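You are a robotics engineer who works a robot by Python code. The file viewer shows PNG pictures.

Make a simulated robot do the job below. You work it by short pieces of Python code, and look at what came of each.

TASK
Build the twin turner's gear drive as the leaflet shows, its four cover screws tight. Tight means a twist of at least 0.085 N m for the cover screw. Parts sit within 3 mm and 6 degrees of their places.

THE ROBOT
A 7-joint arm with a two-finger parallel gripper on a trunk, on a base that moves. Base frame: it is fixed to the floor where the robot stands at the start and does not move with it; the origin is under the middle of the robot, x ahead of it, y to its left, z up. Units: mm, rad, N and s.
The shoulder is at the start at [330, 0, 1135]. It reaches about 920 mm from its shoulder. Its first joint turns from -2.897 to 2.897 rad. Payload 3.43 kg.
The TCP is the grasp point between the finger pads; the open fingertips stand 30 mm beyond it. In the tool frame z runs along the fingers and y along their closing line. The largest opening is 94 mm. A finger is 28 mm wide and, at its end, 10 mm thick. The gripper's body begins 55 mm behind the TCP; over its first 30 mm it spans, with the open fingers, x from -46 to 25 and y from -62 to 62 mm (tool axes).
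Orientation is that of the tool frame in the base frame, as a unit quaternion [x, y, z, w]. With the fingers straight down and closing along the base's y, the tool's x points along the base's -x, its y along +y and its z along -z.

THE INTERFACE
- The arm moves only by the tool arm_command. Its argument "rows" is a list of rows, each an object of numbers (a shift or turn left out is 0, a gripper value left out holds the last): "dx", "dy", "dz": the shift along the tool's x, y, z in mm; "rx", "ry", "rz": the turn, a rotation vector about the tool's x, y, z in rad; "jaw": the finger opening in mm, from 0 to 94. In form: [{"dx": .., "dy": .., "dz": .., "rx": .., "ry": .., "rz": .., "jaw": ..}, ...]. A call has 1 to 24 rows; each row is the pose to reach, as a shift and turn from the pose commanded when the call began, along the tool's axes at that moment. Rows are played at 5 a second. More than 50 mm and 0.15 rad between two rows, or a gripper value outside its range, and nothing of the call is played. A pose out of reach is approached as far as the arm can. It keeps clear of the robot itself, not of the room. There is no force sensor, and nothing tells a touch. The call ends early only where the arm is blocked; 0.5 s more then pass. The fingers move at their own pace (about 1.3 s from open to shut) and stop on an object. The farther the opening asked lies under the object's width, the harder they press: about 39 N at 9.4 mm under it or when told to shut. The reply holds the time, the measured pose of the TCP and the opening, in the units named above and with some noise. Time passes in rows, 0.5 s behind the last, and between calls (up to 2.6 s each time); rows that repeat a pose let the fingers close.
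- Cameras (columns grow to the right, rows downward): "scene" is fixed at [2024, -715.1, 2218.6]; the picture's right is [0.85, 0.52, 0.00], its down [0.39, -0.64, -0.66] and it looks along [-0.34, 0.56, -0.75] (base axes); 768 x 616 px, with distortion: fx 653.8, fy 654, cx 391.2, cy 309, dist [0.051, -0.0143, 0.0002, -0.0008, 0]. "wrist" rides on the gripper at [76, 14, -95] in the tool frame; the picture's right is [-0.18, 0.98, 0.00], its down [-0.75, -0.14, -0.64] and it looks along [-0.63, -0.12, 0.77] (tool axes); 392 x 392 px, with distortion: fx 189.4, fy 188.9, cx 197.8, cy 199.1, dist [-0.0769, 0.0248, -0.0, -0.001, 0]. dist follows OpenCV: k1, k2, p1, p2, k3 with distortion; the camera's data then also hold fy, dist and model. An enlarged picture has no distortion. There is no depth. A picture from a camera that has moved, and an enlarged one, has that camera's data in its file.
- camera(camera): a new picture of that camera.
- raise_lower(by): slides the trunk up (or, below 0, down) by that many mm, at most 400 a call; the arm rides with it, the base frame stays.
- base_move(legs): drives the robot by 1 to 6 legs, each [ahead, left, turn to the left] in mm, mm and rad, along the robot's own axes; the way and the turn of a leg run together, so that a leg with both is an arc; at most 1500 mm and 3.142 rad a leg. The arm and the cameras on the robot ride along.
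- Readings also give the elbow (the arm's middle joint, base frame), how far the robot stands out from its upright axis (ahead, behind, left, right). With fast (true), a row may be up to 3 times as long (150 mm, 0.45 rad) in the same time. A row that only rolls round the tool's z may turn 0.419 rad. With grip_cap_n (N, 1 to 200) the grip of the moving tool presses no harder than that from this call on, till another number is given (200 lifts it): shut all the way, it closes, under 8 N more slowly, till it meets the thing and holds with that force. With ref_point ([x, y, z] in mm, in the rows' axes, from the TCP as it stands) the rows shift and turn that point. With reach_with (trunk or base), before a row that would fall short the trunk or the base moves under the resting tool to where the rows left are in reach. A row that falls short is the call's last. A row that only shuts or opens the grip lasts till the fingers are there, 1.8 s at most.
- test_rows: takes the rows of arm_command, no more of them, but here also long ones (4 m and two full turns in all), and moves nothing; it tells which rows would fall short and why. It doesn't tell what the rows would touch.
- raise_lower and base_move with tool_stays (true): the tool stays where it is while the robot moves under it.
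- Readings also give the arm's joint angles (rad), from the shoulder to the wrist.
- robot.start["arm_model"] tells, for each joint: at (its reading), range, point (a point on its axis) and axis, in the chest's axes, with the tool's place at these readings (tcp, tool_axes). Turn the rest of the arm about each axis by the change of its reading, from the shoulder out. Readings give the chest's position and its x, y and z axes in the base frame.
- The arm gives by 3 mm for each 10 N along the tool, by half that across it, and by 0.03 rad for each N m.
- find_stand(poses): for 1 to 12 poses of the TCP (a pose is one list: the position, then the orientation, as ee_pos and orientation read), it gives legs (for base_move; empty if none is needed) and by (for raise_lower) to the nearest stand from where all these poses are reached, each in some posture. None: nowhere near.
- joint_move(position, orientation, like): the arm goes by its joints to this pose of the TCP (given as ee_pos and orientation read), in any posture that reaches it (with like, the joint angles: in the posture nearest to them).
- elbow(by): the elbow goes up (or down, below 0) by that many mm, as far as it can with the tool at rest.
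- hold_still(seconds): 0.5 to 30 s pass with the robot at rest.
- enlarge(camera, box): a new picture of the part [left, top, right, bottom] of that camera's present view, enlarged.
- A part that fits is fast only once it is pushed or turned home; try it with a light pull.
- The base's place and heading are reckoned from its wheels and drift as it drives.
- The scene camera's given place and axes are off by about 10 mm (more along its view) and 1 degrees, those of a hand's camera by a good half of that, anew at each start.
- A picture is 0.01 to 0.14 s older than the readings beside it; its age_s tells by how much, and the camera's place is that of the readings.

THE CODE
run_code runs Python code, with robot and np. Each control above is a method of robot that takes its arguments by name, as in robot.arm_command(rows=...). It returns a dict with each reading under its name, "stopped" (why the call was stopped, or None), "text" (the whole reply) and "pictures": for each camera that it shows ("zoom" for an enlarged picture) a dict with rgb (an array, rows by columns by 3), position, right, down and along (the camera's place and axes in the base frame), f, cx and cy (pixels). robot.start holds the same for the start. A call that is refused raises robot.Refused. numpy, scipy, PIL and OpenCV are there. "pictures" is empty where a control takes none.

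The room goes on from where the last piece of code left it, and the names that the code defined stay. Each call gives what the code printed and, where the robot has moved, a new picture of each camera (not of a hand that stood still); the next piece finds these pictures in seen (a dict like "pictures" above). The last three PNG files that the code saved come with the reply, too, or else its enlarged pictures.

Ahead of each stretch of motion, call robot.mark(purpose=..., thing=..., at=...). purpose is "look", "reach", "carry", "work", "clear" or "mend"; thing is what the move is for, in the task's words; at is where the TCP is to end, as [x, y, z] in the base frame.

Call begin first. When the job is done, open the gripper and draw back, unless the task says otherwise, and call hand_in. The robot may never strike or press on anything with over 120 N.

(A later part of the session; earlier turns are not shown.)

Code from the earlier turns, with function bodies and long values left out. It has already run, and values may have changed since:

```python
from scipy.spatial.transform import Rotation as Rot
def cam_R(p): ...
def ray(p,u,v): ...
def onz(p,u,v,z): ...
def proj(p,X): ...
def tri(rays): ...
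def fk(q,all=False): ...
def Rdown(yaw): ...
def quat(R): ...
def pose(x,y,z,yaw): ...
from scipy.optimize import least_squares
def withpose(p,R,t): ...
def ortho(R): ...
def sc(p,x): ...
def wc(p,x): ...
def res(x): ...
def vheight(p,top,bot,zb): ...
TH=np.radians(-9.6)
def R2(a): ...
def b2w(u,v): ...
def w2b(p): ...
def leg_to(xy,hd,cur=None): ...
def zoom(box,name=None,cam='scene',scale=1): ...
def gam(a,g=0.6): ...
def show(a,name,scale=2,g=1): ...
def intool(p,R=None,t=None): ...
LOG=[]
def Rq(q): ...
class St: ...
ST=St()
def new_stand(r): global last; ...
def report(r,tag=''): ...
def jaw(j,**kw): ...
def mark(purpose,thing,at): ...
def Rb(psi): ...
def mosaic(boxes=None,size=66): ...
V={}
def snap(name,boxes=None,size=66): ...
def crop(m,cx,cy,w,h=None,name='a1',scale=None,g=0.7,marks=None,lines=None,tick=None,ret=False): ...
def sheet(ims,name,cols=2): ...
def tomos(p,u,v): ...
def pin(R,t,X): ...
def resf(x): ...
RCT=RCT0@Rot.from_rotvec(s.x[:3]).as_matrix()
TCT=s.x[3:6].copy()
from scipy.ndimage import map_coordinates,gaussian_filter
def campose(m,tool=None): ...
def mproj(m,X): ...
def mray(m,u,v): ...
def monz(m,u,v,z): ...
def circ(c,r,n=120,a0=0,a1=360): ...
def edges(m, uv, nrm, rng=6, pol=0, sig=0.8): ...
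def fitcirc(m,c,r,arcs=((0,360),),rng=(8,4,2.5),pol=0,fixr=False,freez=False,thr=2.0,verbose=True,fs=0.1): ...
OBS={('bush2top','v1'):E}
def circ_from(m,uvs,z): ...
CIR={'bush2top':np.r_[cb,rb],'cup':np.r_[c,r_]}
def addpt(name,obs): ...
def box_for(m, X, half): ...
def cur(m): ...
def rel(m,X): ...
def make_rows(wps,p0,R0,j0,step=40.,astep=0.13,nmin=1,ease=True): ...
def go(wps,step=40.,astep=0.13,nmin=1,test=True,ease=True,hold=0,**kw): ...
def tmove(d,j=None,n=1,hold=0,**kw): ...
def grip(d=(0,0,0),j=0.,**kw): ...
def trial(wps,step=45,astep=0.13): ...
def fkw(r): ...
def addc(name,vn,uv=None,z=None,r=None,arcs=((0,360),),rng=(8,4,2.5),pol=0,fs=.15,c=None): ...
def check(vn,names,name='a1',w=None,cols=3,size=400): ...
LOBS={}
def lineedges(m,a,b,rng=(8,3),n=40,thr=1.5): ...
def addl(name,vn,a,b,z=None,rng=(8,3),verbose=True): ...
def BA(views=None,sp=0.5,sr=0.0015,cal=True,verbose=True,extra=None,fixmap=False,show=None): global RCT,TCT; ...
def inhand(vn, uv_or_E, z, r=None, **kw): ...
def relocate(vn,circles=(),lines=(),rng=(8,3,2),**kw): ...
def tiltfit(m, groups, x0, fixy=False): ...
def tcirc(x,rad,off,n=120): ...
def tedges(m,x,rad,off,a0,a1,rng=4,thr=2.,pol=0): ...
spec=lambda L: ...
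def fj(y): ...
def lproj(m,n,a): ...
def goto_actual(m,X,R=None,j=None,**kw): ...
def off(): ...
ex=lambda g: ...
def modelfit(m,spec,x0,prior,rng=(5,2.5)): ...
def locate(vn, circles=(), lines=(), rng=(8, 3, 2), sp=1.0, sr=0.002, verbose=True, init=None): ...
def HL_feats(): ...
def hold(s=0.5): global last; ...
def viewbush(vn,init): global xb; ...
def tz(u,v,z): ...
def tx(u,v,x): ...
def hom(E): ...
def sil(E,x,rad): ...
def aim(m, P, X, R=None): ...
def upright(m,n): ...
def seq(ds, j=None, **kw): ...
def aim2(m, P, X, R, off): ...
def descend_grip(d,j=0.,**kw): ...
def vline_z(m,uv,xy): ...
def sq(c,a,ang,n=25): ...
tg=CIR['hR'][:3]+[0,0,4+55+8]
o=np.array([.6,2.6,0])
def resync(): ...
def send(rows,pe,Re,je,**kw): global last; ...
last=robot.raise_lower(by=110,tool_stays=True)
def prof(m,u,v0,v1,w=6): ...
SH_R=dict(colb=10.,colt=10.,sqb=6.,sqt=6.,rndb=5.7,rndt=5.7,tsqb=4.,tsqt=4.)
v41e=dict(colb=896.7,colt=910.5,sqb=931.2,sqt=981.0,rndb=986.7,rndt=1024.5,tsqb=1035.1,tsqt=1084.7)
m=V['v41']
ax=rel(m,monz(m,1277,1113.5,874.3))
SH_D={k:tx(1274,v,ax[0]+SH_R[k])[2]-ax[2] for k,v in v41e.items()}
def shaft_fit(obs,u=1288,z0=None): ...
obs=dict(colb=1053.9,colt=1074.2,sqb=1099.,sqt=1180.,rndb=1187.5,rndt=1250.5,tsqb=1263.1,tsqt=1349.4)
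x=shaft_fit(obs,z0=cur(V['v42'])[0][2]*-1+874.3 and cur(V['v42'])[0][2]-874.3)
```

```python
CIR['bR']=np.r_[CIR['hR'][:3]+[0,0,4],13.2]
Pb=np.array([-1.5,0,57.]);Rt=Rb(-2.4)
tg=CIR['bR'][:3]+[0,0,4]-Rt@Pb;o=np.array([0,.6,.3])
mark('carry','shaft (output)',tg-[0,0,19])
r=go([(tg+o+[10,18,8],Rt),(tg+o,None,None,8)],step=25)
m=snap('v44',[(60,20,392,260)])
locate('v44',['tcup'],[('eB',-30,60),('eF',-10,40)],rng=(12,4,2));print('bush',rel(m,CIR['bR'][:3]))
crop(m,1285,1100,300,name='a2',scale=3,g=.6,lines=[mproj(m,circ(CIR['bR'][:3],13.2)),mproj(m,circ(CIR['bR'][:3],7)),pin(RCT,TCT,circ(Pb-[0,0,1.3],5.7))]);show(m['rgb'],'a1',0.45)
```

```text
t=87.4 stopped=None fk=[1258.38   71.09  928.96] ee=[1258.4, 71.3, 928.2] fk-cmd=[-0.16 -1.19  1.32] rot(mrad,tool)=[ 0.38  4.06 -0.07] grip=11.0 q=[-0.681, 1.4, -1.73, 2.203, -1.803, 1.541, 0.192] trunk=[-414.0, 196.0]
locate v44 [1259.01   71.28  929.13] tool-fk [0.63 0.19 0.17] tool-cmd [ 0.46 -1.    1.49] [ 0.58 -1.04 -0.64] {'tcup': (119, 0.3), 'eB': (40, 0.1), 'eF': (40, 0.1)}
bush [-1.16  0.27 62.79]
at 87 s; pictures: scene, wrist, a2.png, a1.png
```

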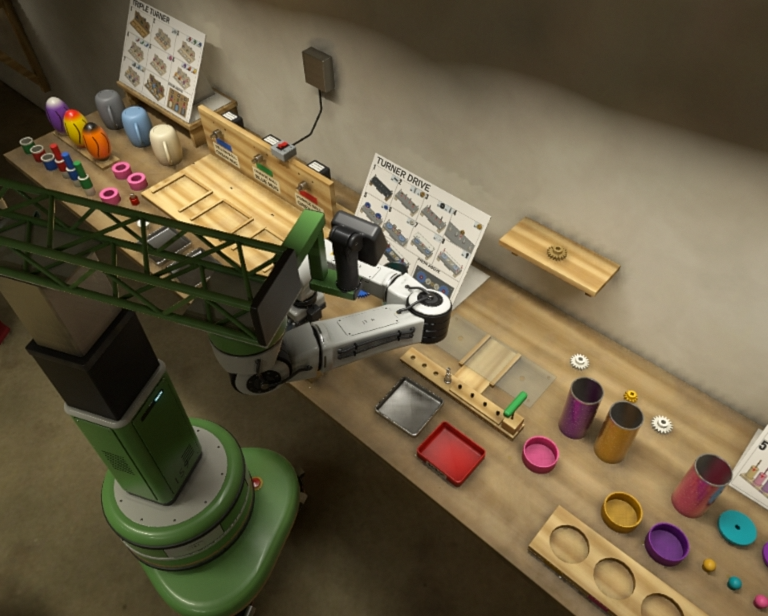

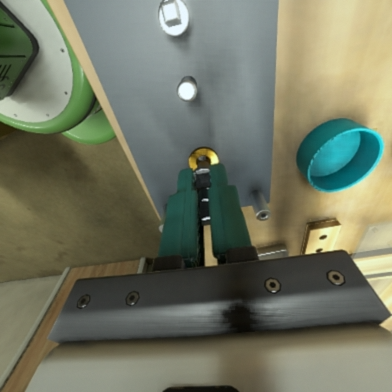

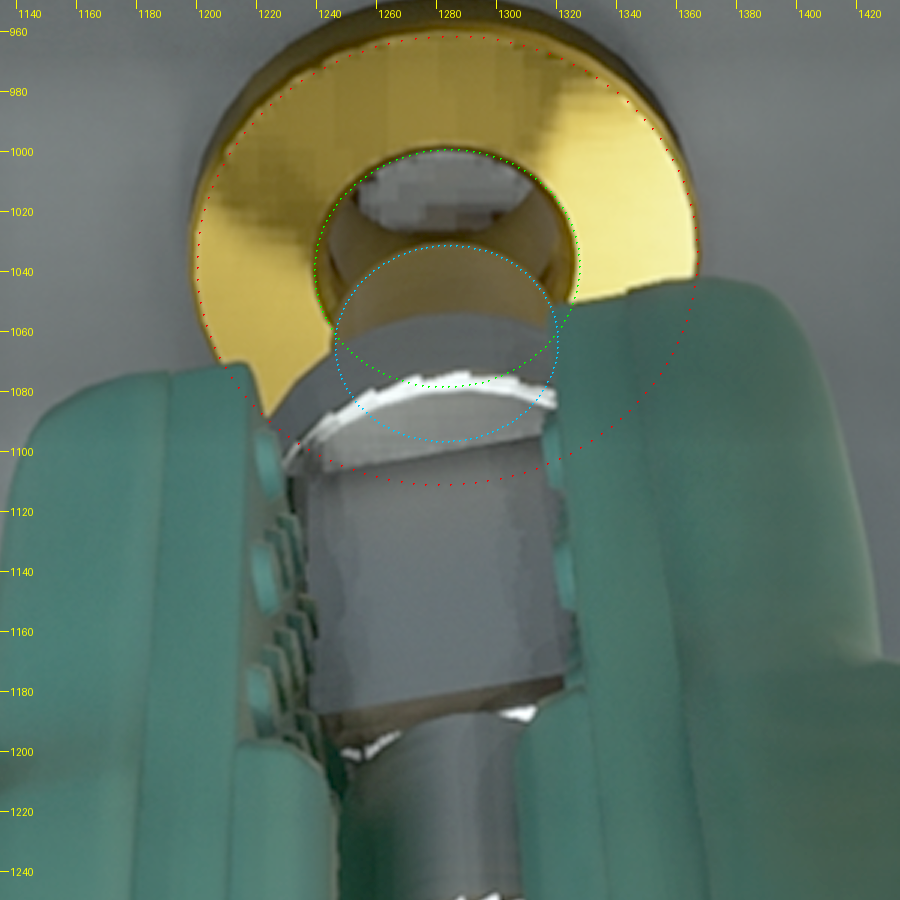

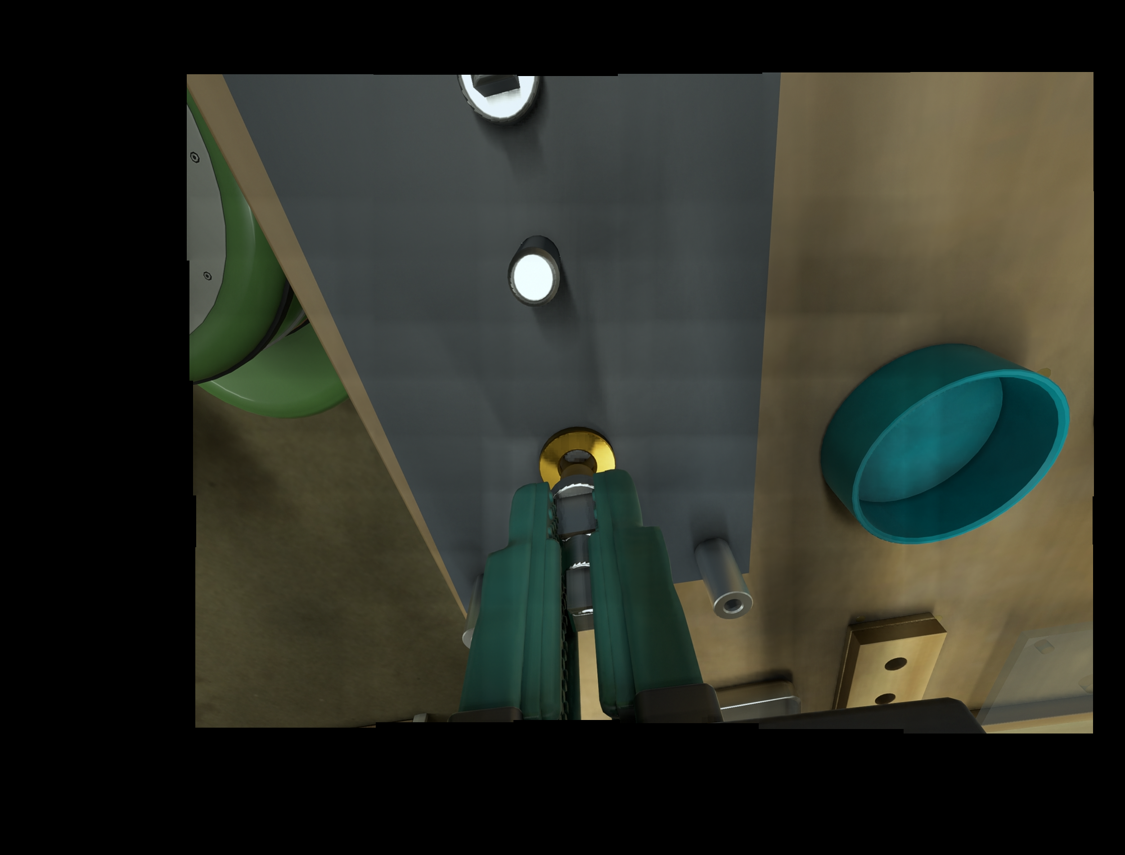

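```python
def dfl(): # present deflection in tool frame (actual minus command)
    return ST.R.T@(fkw(last)[0]-ST.p)
d0=dfl()
r=seq([(.4,.15,3),(.4,.15,5.5),(.4,.15,7.5),(.4,.15,9.5),(.4,.15,12)]);print(dfl()-d0)
if (dfl()-d0)[2]>-2.:
    r=seq([(0,0,3.5),(0,0,7),(0,0,10),(0,0,12)]);print(dfl()-d0)
m=snap('v45',[(60,20,392,270)])
locate('v45',['tcup'],[('eB',-30,60),('eF',-10,30)],rng=(6,3,2),init='v44');print('bush',rel(m,CIR['bR'][:3]))
print(prof(m,1288,1000,1420,3))
crop(m,1285,1100,300,name='a2',scale=3,g=.6,lines=[mproj(m,circ(CIR['bR'][:3],13.2)),mproj(m,circ(CIR['bR'][:3],10))])
```

```text
t=88.9 stopped=None fk=[1258.03   73.3   916.29] ee=[1257.2, 72.8, 916.6] fk-cmd=[-0.16  0.79  0.65] rot(mrad,tool)=[ 1.61  2.55 -0.1 ] grip=11.0 q=[-0.681, 1.384, -1.756, 2.185, -1.829, 1.527, 0.18] trunk=[-414.0, 196.0]
[0.4  1.94 0.67]
 t=89.9 stopped=None fk=[1257.97   72.18  909.58] ee=[1258.0, 72.3, 909.0] fk-cmd=[-0.21 -0.33  5.94] rot(mrad,tool)=[-1.19  2.19 -0.07] grip=11.0 q=[-0.681, 1.375, -1.772, 2.183, -1.848, 1.52, 0.182] trunk=[-414.0, 196.0]
[ 0.22  0.83 -4.62]
locate v45 [1258.56   72.19  909.73] tool-fk [0.58 0.01 0.15] tool-cmd [ 0.37 -0.32  6.09] [0.15 1.17 0.56] {'tcup': (103, 0.3), 'eB': (40, 0.1), 'eF': (40, 0.0)}
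bush [-1.7  -0.58 43.39]
[(1015.9, -9.9), (1019.9, 1.8), (1030.9, 13.6), (1042.1, -1.9), (1053.1, -5.6), (1056.5, 2.1), (1061.7, 2.1), (1073.8, 60.5), (1079.9, -49.9), (1098.9, -15.4), (1105.5, 2.6), (1180.2, -11.3), (1187.8, 12.5), (1250.1, 36.4), (1254.0, -11.6), (1256.2, 8.2), (1258.8, -56.0), (1263.4, -4.5), (1271.6, 2.4), (1274.8, 1.9), (1349.5, -5.6), (1358.7, 21.7), (1362.6, -19.6), (1365.1, 28.0), (1367.8, -27.9), (1402.3, 26.2)]
at 90 s; pictures: scene, wrist, a2.png
```

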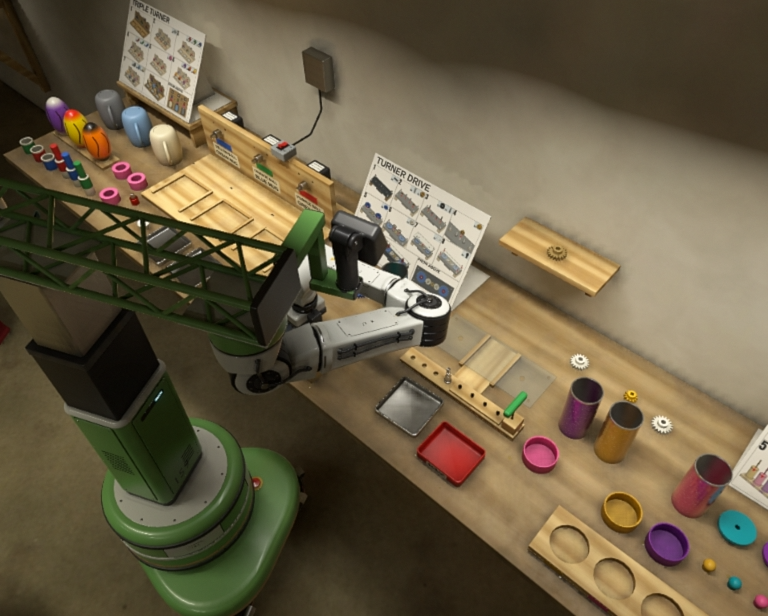

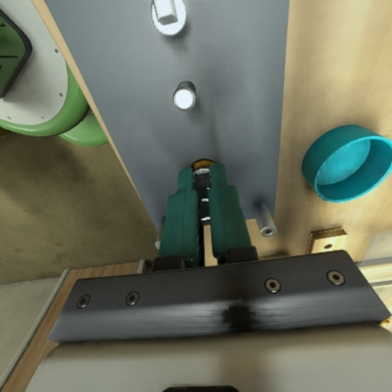

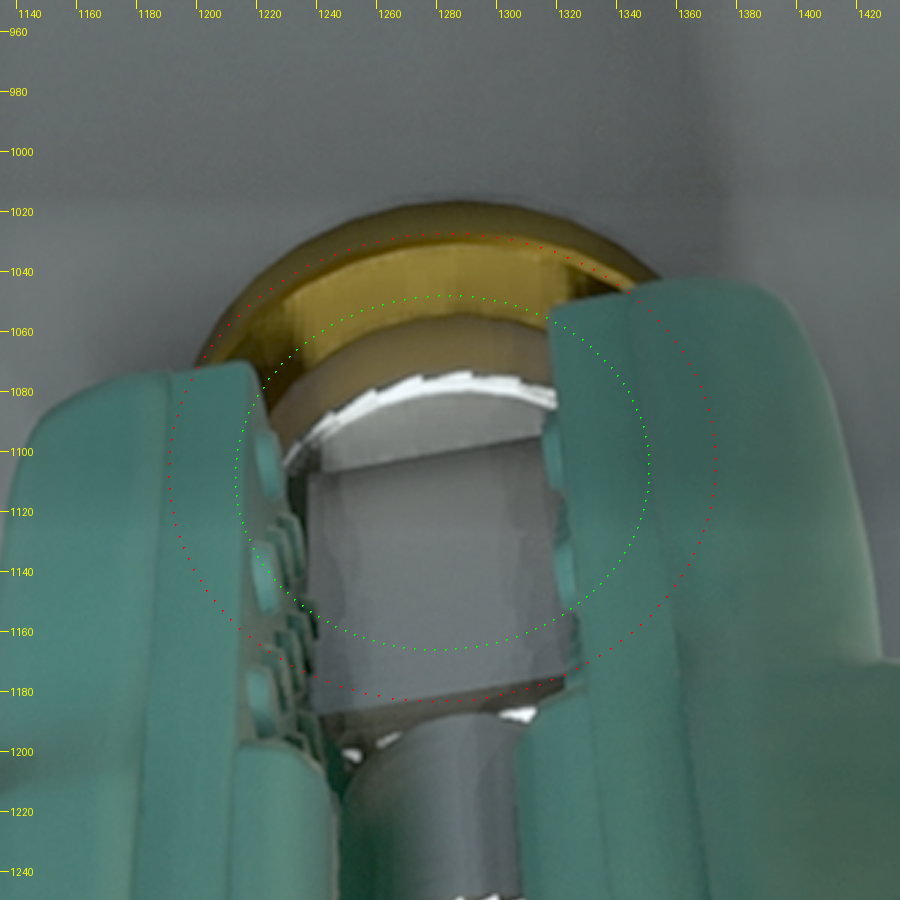

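```python
mark('clear','shaft (output)',ST.p+[0,0,5])
r=seq([(0,0,-5)],j=26.)
m=snap('v46',[(60,0,392,270)])
locate('v46',['tcup'],[('eB',-30,60),('eF',-10,30)],rng=(6,3,2),init='v44');print('bush',rel(m,CIR['bR'][:3]))
print(prof(m,1285,1000,1420,3))
s_=CIR['bR'][:3]+[0,0,52]
crop(m,1285,1220,440,name='a2',scale=2,g=.6,lines=[mproj(m,circ(CIR['bR'][:3],13.2)),mproj(m,circ(CIR['bR'][:3],10)),mproj(m,sq(s_-[0,0,1],8,TH-.04)),mproj(m,sq(s_-[0,0,28.3],12,TH-.04))])
sheet([crop(V['v11'],1080,200,500,scale=1.4,ret=True),crop(V['v24'],1240,790,220,scale=3.2,ret=True)],'a1')
```

```text
t=90.8 stopped=None fk=[1258.6    73.16  909.31] ee=[1258.2, 72.6, 908.7] fk-cmd=[0.42 0.65 0.67] rot(mrad,tool)=[-2.36  3.29  1.93] grip=26.0 q=[-0.679, 1.377, -1.772, 2.183, -1.848, 1.518, 0.182] trunk=[-414.0, 196.0]
locate v46 [1258.73   72.38  909.37] tool-fk [ 0.13 -0.78  0.06] tool-cmd [ 0.55 -0.13  0.73] [-0.84  0.46  2.4 ] {'tcup': (101, 0.3), 'eB': (40, 0.1), 'eF': (40, 0.1)}
bush [-1.58 -0.82 43.02]
[(1016.1, -15.7), (1026.9, 3.5), (1031.0, 10.1), (1053.7, -10.1), (1057.4, 2.5), (1068.4, 1.5), (1074.0, 63.1), (1080.1, -46.0), (1086.4, -2.7), (1091.2, -1.9), (1099.4, -16.5), (1103.4, 2.6), (1105.7, 2.9), (1180.7, -9.8), (1184.7, -1.7), (1188.3, 13.8), (1251.2, 35.6), (1255.8, -9.7), (1259.6, -48.2), (1264.2, -4.4), (1270.4, 2.0), (1273.7, 2.3), (1350.7, -5.1), (1359.8, 10.2), (1363.8, -9.2), (1366.2, 19.7), (1368.8, -20.9), (1372.1, 1.6), (1403.6, 14.8)]
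at 91 s; pictures: scene, wrist, a2.png, a1.png
```

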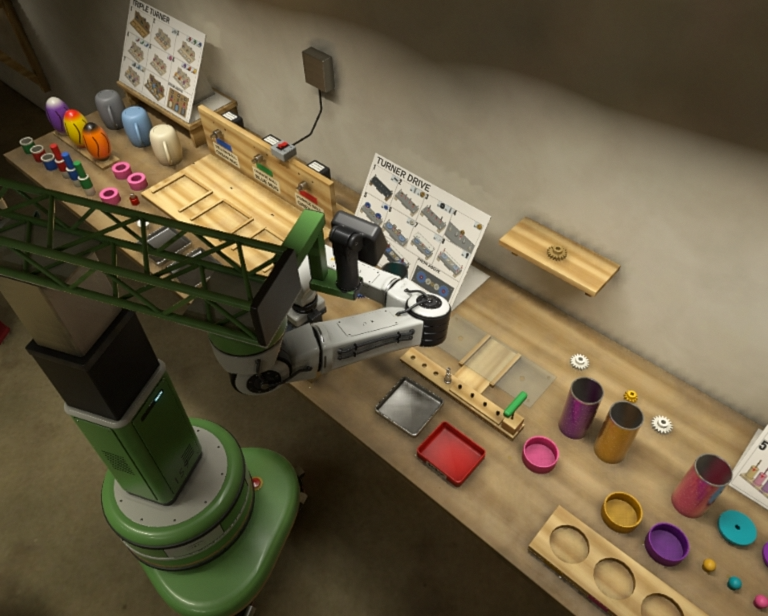

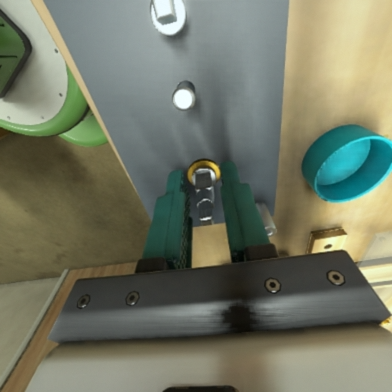

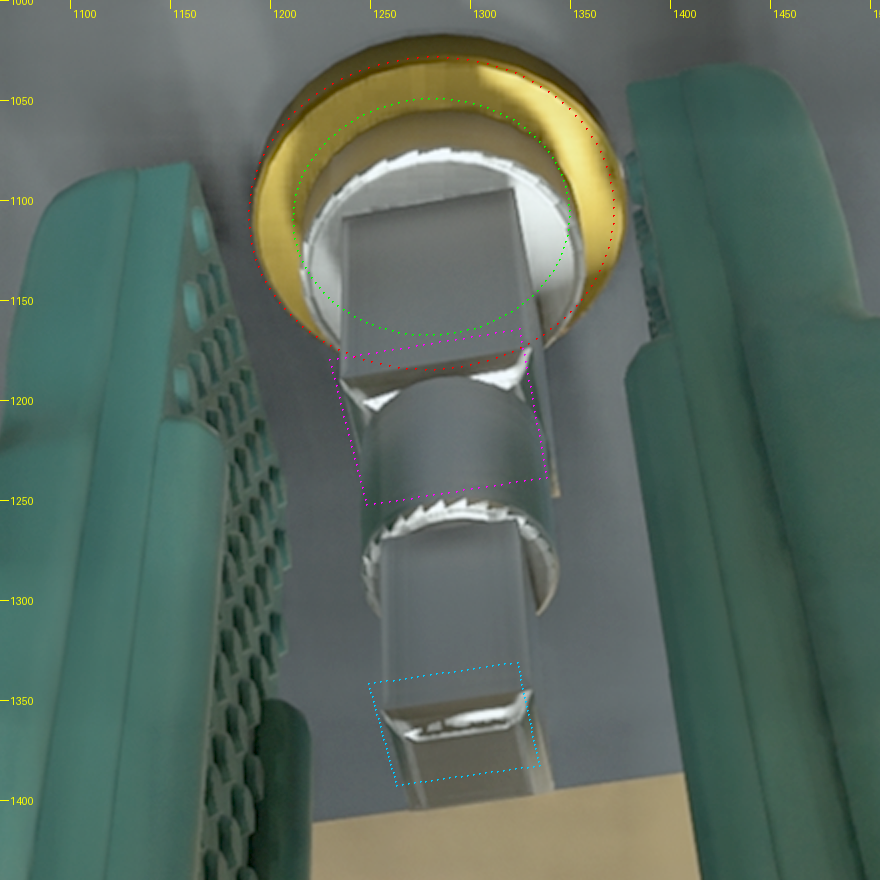

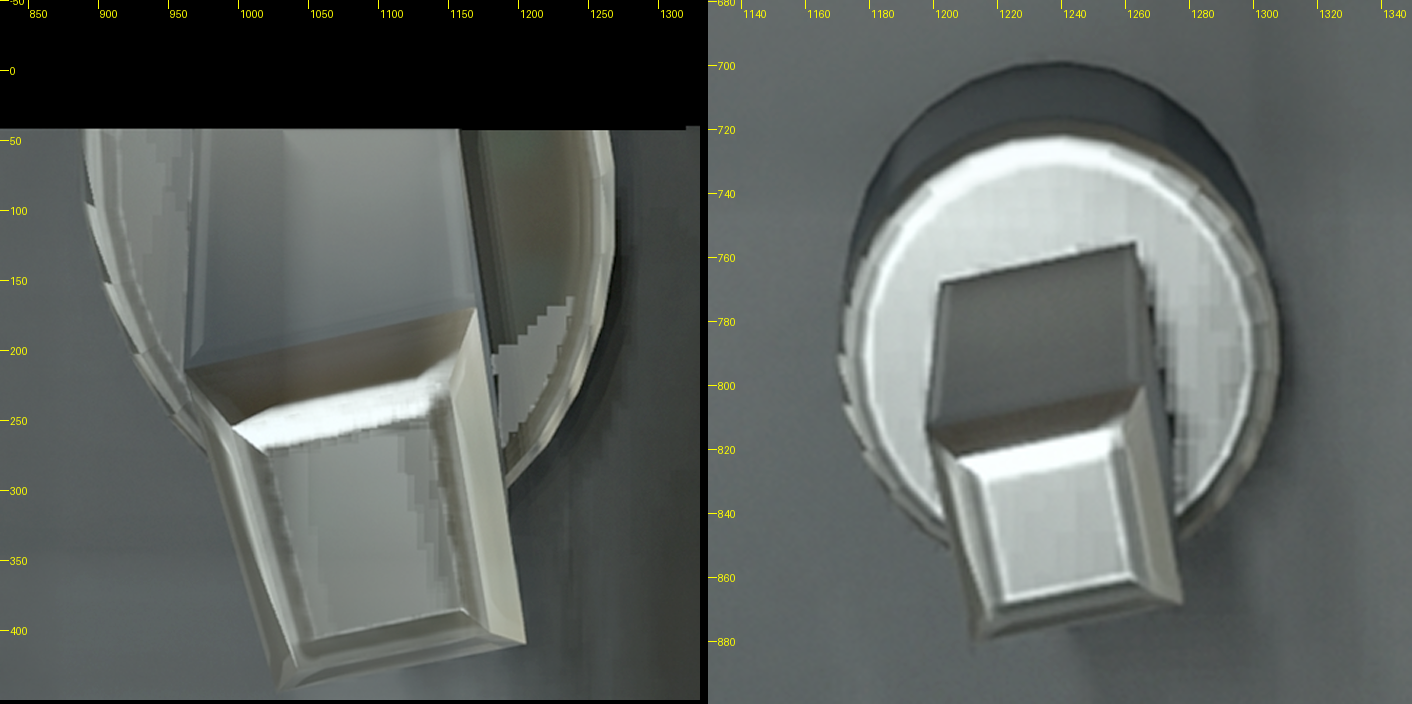

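```python
mark('reach','shaft (output)',sh2+[0,0,-12])
o=np.array([-.6,.3,1.])
r=go([(ST.p+[0,0,50],None,None,25),([1300,100,965],),([1540,175,945],),(sh2+o+[-12,0,52],Rb(0)),(sh2+o+[0,0,38],None,None,14)],step=45)
m=snap('v47',[(0,0,392,270)]);show(m['rgb'],'a1',.45)
s_=sh2;crop(m,1285,1030,300,name='a2',scale=2.8,g=.6,marks=[mproj(m,sh2)[0]])
```

```text
t=93.8 stopped=None fk=[1608.    178.23  913.71] ee=[1609.1, 178.0, 912.6] fk-cmd=[-2.78 -2.14  0.65] rot(mrad,tool)=[-1.71  3.31  2.31] grip=26.0 q=[0.047, 1.47, -1.758, 1.731, -1.7, 1.4, -1.044] trunk=[-414.0, 196.0]
at 94 s; pictures: scene, wrist, a1.png, a2.png
```

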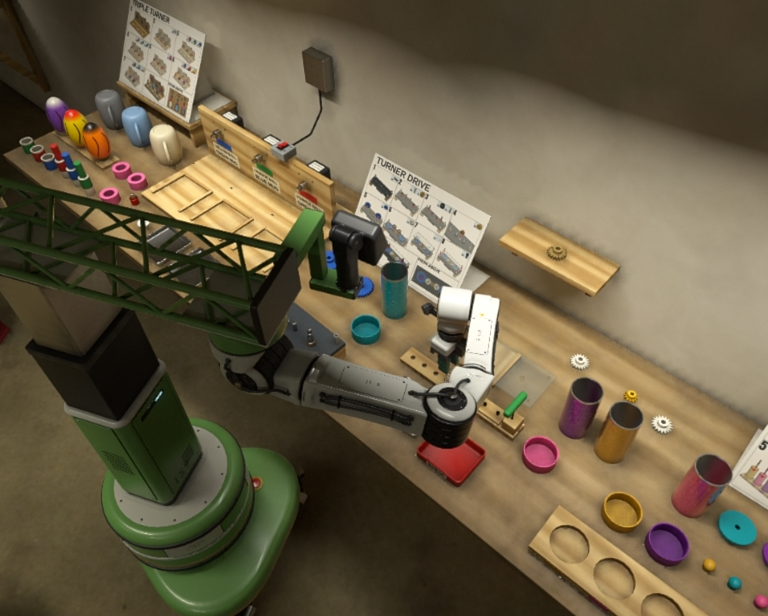

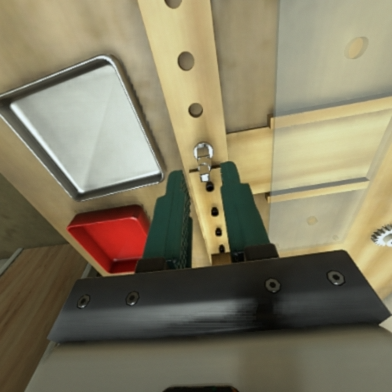

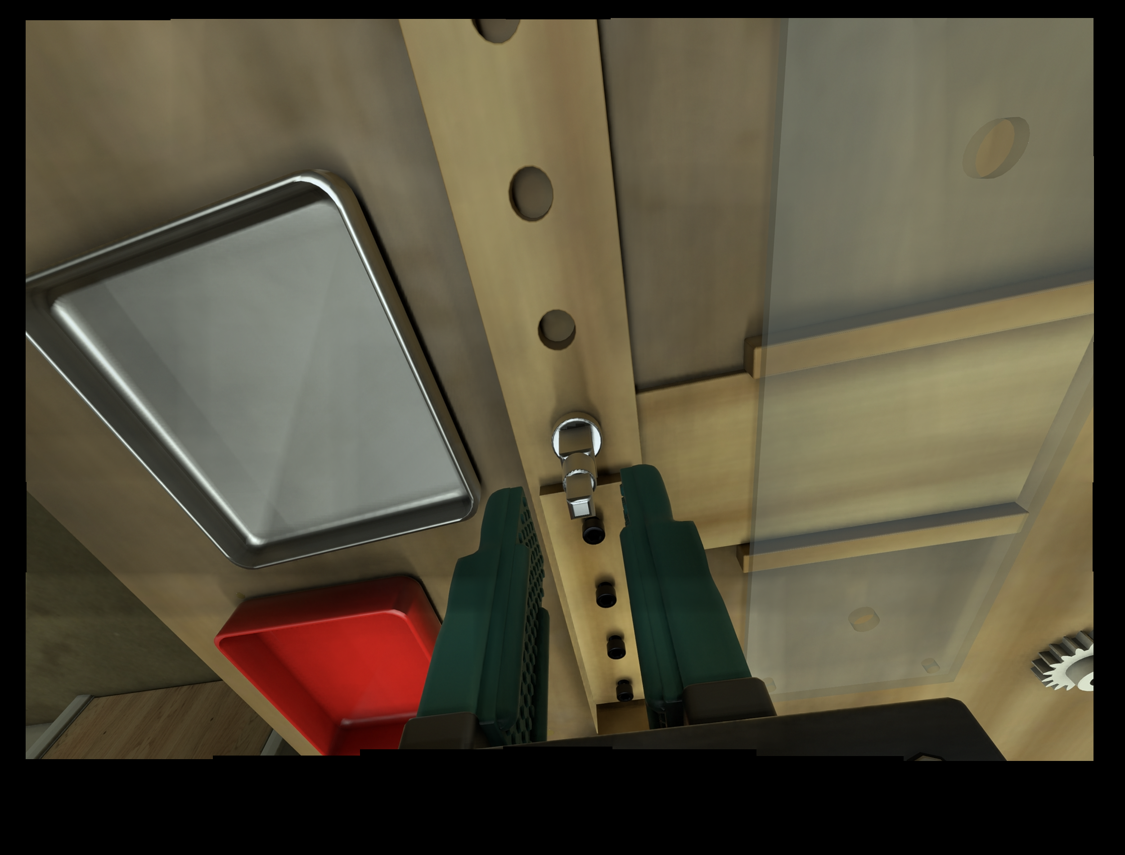

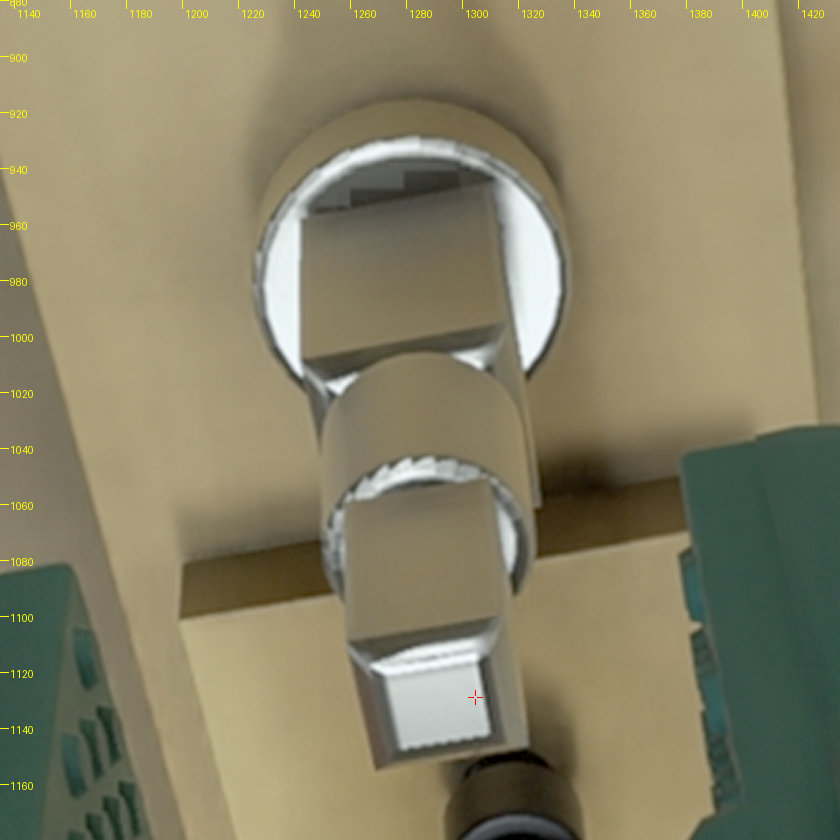

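```python
e=rel(m,monz(m,1291,1131,874.3));print(e)
r=descend_grip(e-[0,0,-11])
m=snap('v48',[(140,80,270,270)]);z48=cur(m)[0][2]-874.3
Pb=np.array([-1.,0,57.]);Rt=Rb(-2.4);tg=CIR['bL'][:3]+[0,0,6]-Rt@Pb;o=np.array([0,1.2,.3])
mark('carry','shaft (output)',tg-[0,0,21])
r=go([(ST.p+[0,0,12],None,None,12),(ST.p+[0,0,42],None,None,25),([1560,185,942],),([1120,175,945],),(tg+o+[8,20,8],Rt),(tg+o,None,None,9)],step=47)
m=snap('v49',[(60,20,392,270)]);show(m['rgb'],'a1',0.45);crop(m,1285,1200,480,name='a3',scale=1.8,g=.6)
print(z48,prof(m,1288,1000,1420,3))
```

```text
[-2.99  0.4  39.4 ]
 t=96.0 stopped=None fk=[1614.61  177.5   863.01] ee=[1616.3, 178.0, 863.0] fk-cmd=[ 0.81 -2.75  0.34] rot(mrad,tool)=[-0.93  3.07  4.25] grip=11.3 q=[0.044, 1.398, -1.815, 1.672, -1.77, 1.347, -1.075] trunk=[-414.0, 196.0]
 t=99.9 stopped=None fk=[1062.27  113.91  930.78] ee=[1062.3, 113.1, 929.1] fk-cmd=[ 0.35 -0.63  1.14] rot(mrad,tool)=[-4.94 -1.32 -3.  ] grip=11.3 q=[-1.251, 1.393, -1.628, 1.689, -1.759, 1.538, 0.237] trunk=[-414.0, 196.0]
-11.29389771032902 [(1001.5, 9.6), (1022.0, 4.2), (1043.1, 48.0), (1047.8, -55.5), (1058.8, -2.4), (1063.0, -3.5), (1066.0, -3.9), (1069.5, 2.4), (1072.4, 2.8), (1146.5, -10.7), (1151.0, -4.3), (1155.1, 13.7), (1217.4, 37.0), (1224.9, -66.4), (1230.0, 10.2), (1236.1, 3.2), (1240.2, 2.9), (1316.5, -17.5), (1324.6, 50.3), (1330.9, -64.0), (1366.8, 3.6), (1371.3, 6.5)]
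at 100 s; pictures: scene, wrist, a1.png, a3.png
```

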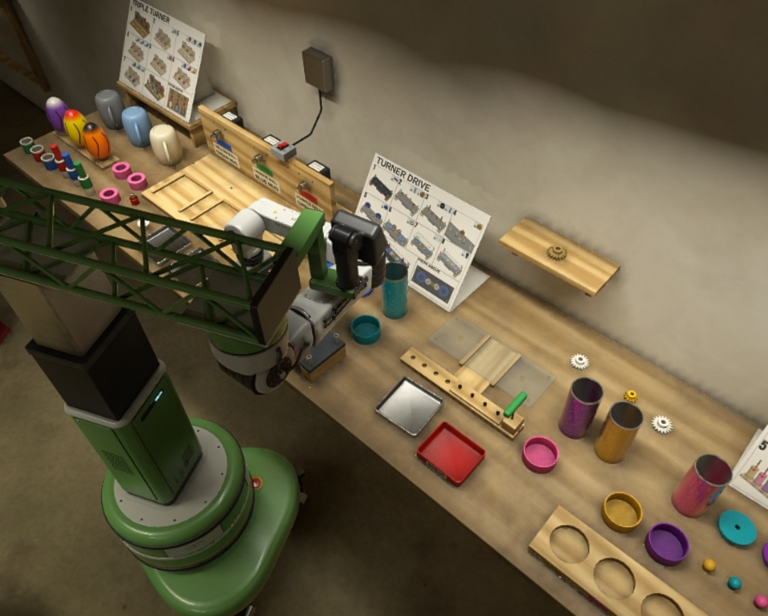

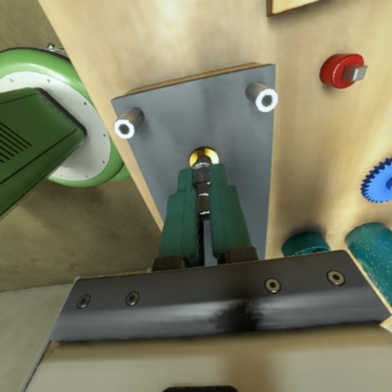

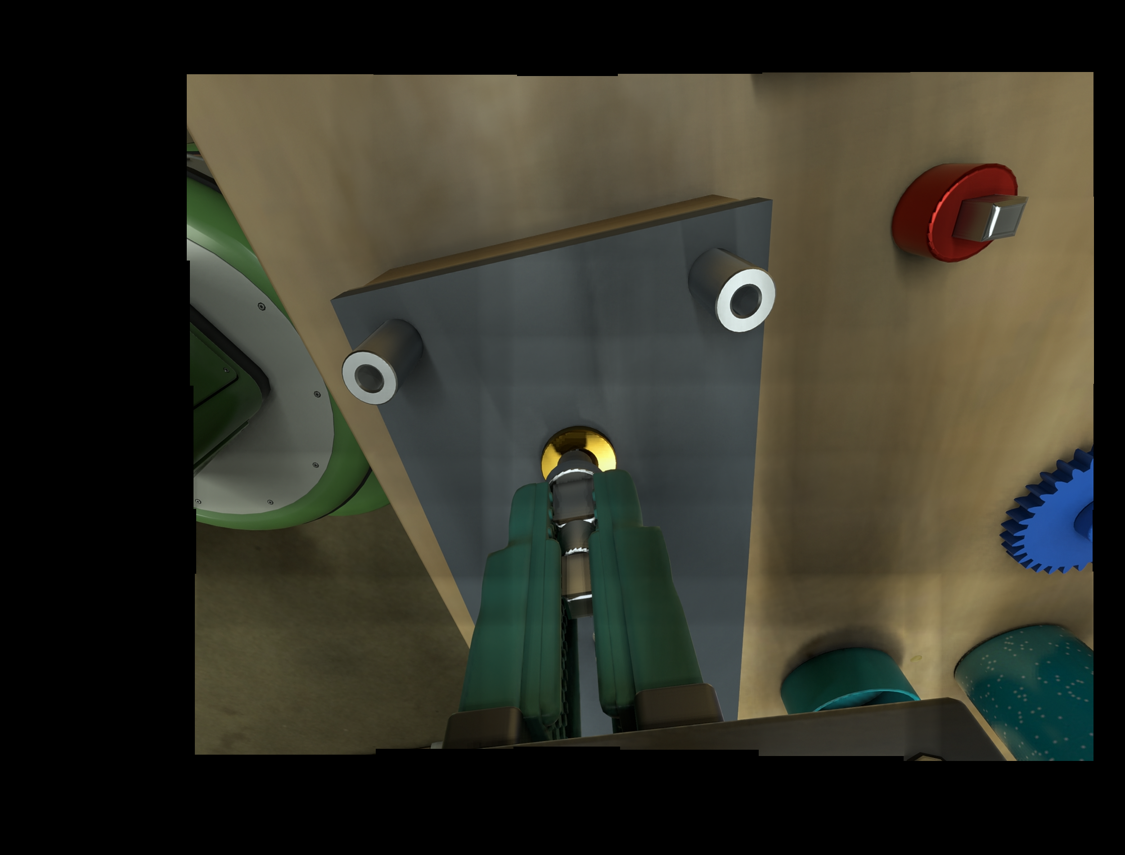

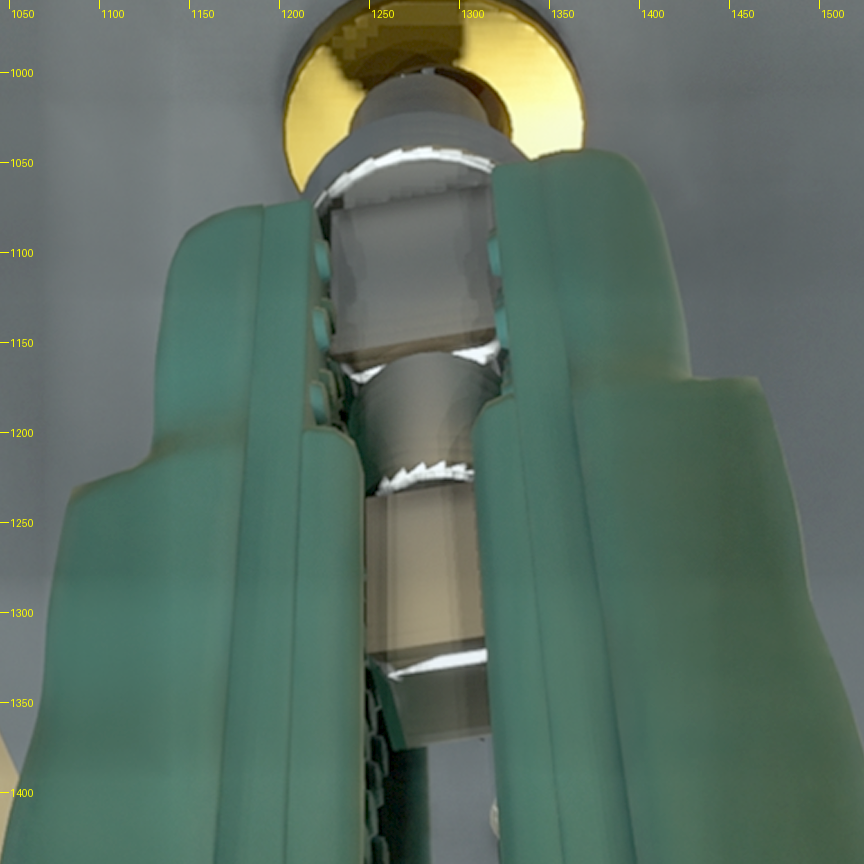

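```python
obs=dict(colb=1022.,colt=1043.1,sqb=1066.,sqt=1146.5,rndb=1155.1,rndt=1217.2,tsqb=1230.,tsqt=1316.5)
x=shaft_fit(obs,z0=z48+.1)
P=np.array([x[0]+66*np.sin(x[2]),0,x[1]+66]);print(P,tz(1284,1001.5,P[2])-P)
locate('v49',['pLB','pLF',('bL',[(100,250)])],[('eL',-70,25),('eB',-200,-120)],rng=(10,4,2));print('bush',rel(m,CIR['bL'][:3]))
```

```text
top [  3.48 -11.21] tilt 0.14578472265534448 res [-0.08  0.09  0.06 -0.07 -0.09  0.14  0.01 -0.05 -0.01]
[ 3.65  0.   54.79] [5.75 1.95 0.  ]
locate v49 [1061.35  113.57  931.92] tool-fk [-0.92 -0.33  1.13] tool-cmd [-0.57 -0.96  2.27] [-13.4    2.74  -3.48] {'pLB': (45, 0.8), 'pLF': (120, 0.4), 'bL': (26, 5.1), 'eL': (40, 1.1), 'eB': (40, 0.5)}
bush [-1.51  0.46 65.57]
at 100 s; pictures: none, as the robot has not moved
```

```python
POL={'pLB':1,'pLF':1,'pRB':1,'pRF':1,'bL':-1,'bR':-1}
def relocate(vn,circles=(),lines=(),rng=(8,3,2),**kw):
    m=V[vn]
    for n in circles:
        n,arcs=(n,((0,360),)) if isinstance(n,str) else n
        c,r,E=fitcirc(m,CIR[n][:3],CIR[n][3],arcs=arcs,rng=rng,fixr=True,fs=.15,verbose=False,pol=POL.get(n,0));OBS[(n,vn)]=E
    for n,a,b in lines:
        addl(n,vn,lproj(m,n,a),lproj(m,n,b),rng=(rng[0]+2,3),verbose=False)
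def locate2(vn,circles=(),lines=(),rng=(12,4,2),init=None,**kw):
    for D_ in (OBS,LOBS):
        for k in [k for k in D_ if k[1]==vn]: del D_[k]
    V[vn].pop('tool',None)
    locate(vn,circles,lines,rng=rng,verbose=False,init=init,**kw);locate(vn,circles,lines,rng=(4,2),**kw)
locate2('v49',['pLB','pLF',('bL',[(100,250)])],[('eL',-70,25),('eB',-200,-120)],rng=(14,4,2));print('bush',rel(m,CIR['bL'][:3]))
check('v49',['pLB','pLF','bL'])
```

```text
locate v49 [1061.37  112.66  930.9 ] tool-fk [-0.89 -1.24  0.12] tool-cmd [-0.54 -1.87  1.26] [-0.19  0.15  0.02] {'pLB': (120, 0.1), 'pLF': (120, 0.1), 'bL': (41, 0.5), 'eL': (40, 0.1), 'eB': (40, 0.4)}
bush [-1.43  0.55 64.56]
at 100 s; pictures: a1.png
```

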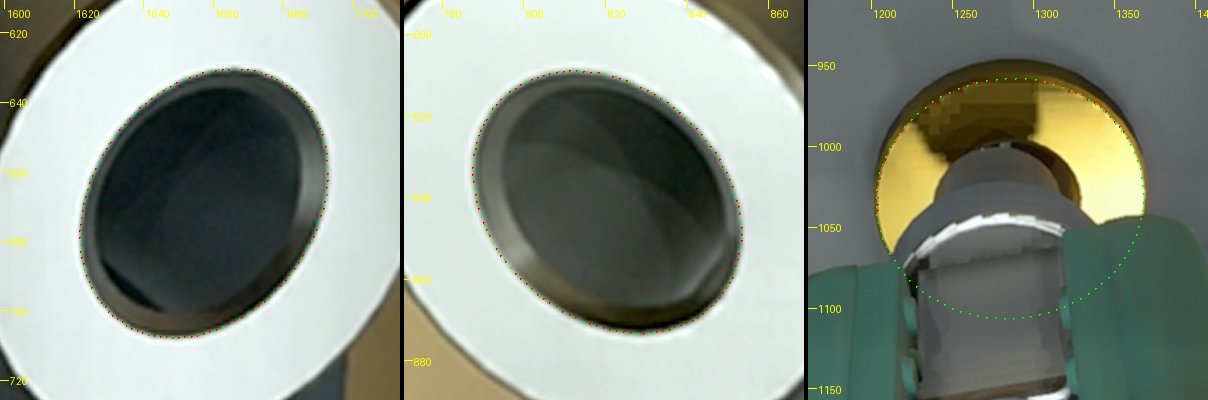

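```python
FL=dict(circles=['pLB','pLF'],lines=[('eL',-70,25),('eB',-190,-120)])
r=seq([(-3,.35,2),(-4.9,.55,4.5),(-4.9,.55,6.3)])
m=snap('v50',[(60,50,330,260)]);locate2('v50',**FL,init='v49');e=rel(m,CIR['bL'][:3])-[3.5,0,56.1];print('offset',e)
assert abs(e[0])<2 and abs(e[1])<2
d0=dfl()
r=seq([(e[0],e[1],e[2]*.5),(e[0],e[1],e[2]+1),(e[0],e[1],e[2]+3),(e[0],e[1],e[2]+6)]);print(dfl()-d0)
if (dfl()-d0)[2]>-2.:
    r=seq([(0,0,3.5),(0,0,7),(0,0,9.5),(0,0,10.5)]);print(dfl()-d0)
m=snap('v51',[(60,50,330,270)]);locate2('v51',**FL,init='v49');print('bush',rel(m,CIR['bL'][:3]))
crop(m,1285,1100,300,name='a2',scale=3,g=.6,lines=[mproj(m,circ(CIR['bL'][:3],13.2)),mproj(m,circ(CIR['bL'][:3],10))])
```

```text
t=100.8 stopped=None fk=[1066.55  113.69  924.  ] ee=[1066.6, 112.8, 923.6] fk-cmd=[-0.27 -0.36  0.66] rot(mrad,tool)=[-3.19 -0.96 -3.26] grip=11.3 q=[-1.239, 1.384, -1.639, 1.696, -1.768, 1.529, 0.234] trunk=[-414.0, 196.0]
locate v50 [1065.84  112.83  924.32] tool-fk [-0.71 -0.86  0.32] tool-cmd [-0.98 -1.23  0.98] [ 0.11 -0.1   0.  ] {'pLB': (120, 0.1), 'pLF': (120, 0.1), 'eL': (40, 0.1), 'eB': (40, 0.1)}
offset [-0.57 -0.44  1.88]
 t=101.9 stopped=None fk=[1066.4   114.4   916.74] ee=[1066.5, 114.0, 916.5] fk-cmd=[-0.88  0.9   1.27] rot(mrad,tool)=[-3.02  0.1  -2.72] grip=11.3 q=[-1.239, 1.375, -1.649, 1.689, -1.778, 1.518, 0.23] trunk=[-414.0, 196.0]
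[ 0.86  1.11 -0.61]
 t=102.8 stopped=None fk=[1067.39  113.82  907.79] ee=[1067.6, 112.8, 908.0] fk-cmd=[0.11 0.32 2.82] rot(mrad,tool)=[-3.61  0.57 -2.26] grip=11.3 q=[-1.237, 1.363, -1.662, 1.686, -1.792, 1.506, 0.229] trunk=[-414.0, 196.0]
[-0.23  0.75 -2.16]
locate v51 [1066.31  112.99  908.37] tool-fk [-1.08 -0.83  0.58] tool-cmd [-0.98 -0.51  3.4 ] [ 0.15 -0.05  0.02] {'pLB': (120, 0.1), 'pLF': (120, 0.1), 'eL': (40, 0.1), 'eB': (40, 0.1)}
bush [ 3.28 -0.7  42.03]
at 103 s; pictures: scene, wrist, a2.png
```

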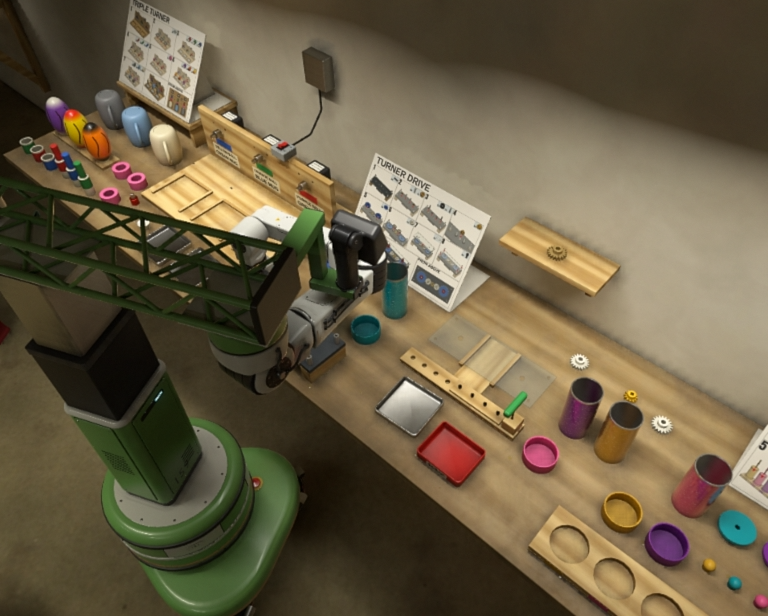

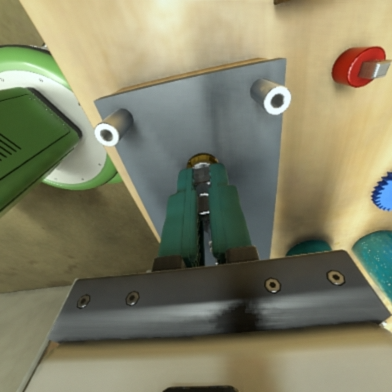

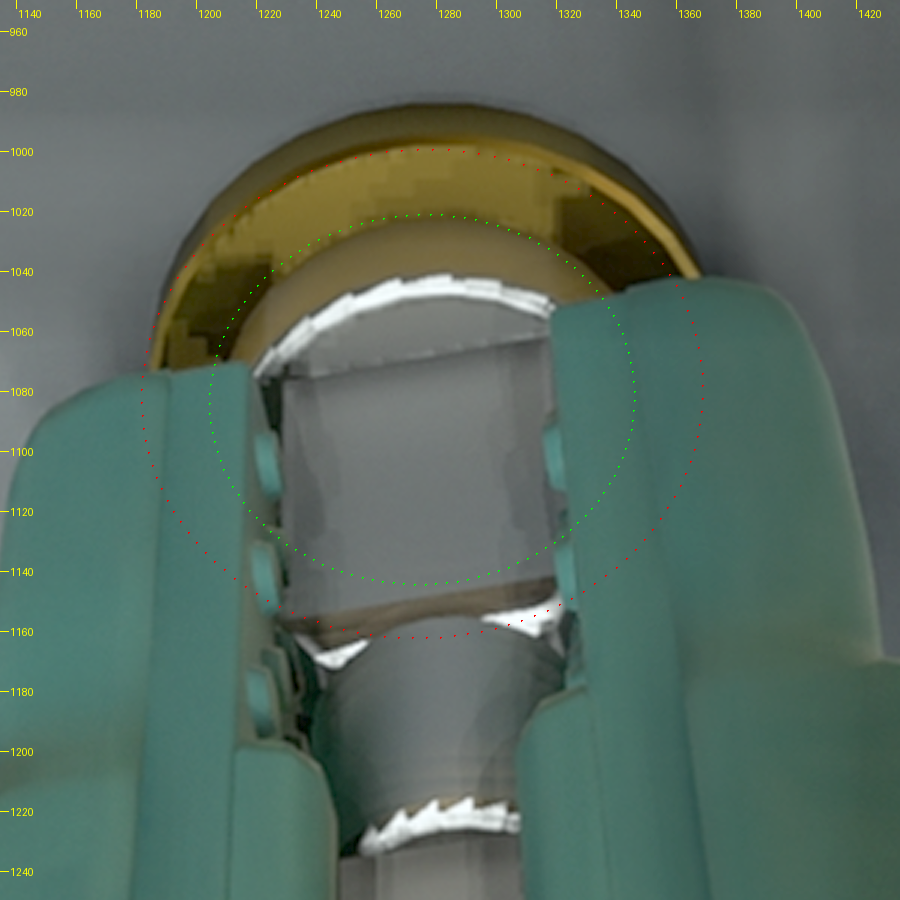

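```python
mark('clear','shaft (output)',ST.p+[0,0,3])
r=seq([(0,0,-2.8)],j=30.)
tgt=np.r_[b2w(790,90),1110.];Rl=Rb(8)@Rot.from_rotvec([0,-.2,0]).as_matrix()
W=[(ST.p+[0,0,55],None,None,28),([1150,135,975],None,36.),([1500,130,1000],),(tgt,Rl)]
print(trial(W,step=48))
mark('look','spacer (black), not yet found',tgt)
r=go(W,step=48)
m=snap('v52');show(m['rgb'],'a1',0.55,.8)
```

```text
t=103.7 stopped=None fk=[1068.18  113.81  907.71] ee=[1067.9, 113.3, 907.8] fk-cmd=[ 0.89  0.31 -0.06] rot(mrad,tool)=[ 1.95 -5.72 -1.92] grip=30.2 q=[-1.237, 1.363, -1.662, 1.682, -1.785, 1.51, 0.225] trunk=[-414.0, 196.0]
every row is in reach
 t=108.7 stopped=None fk=[1949.46   45.17 1113.63] ee=[1948.7, 46.2, 1113.0] fk-cmd=[-0.99 -3.82  3.63] rot(mrad,tool)=[-3.35  1.06 -0.13] grip=36.0 q=[0.403, 1.723, -1.466, 1.18, -1.639, 1.62, -2.115] trunk=[-414.0, 196.0]
at 109 s; pictures: scene, wrist, a1.png
```

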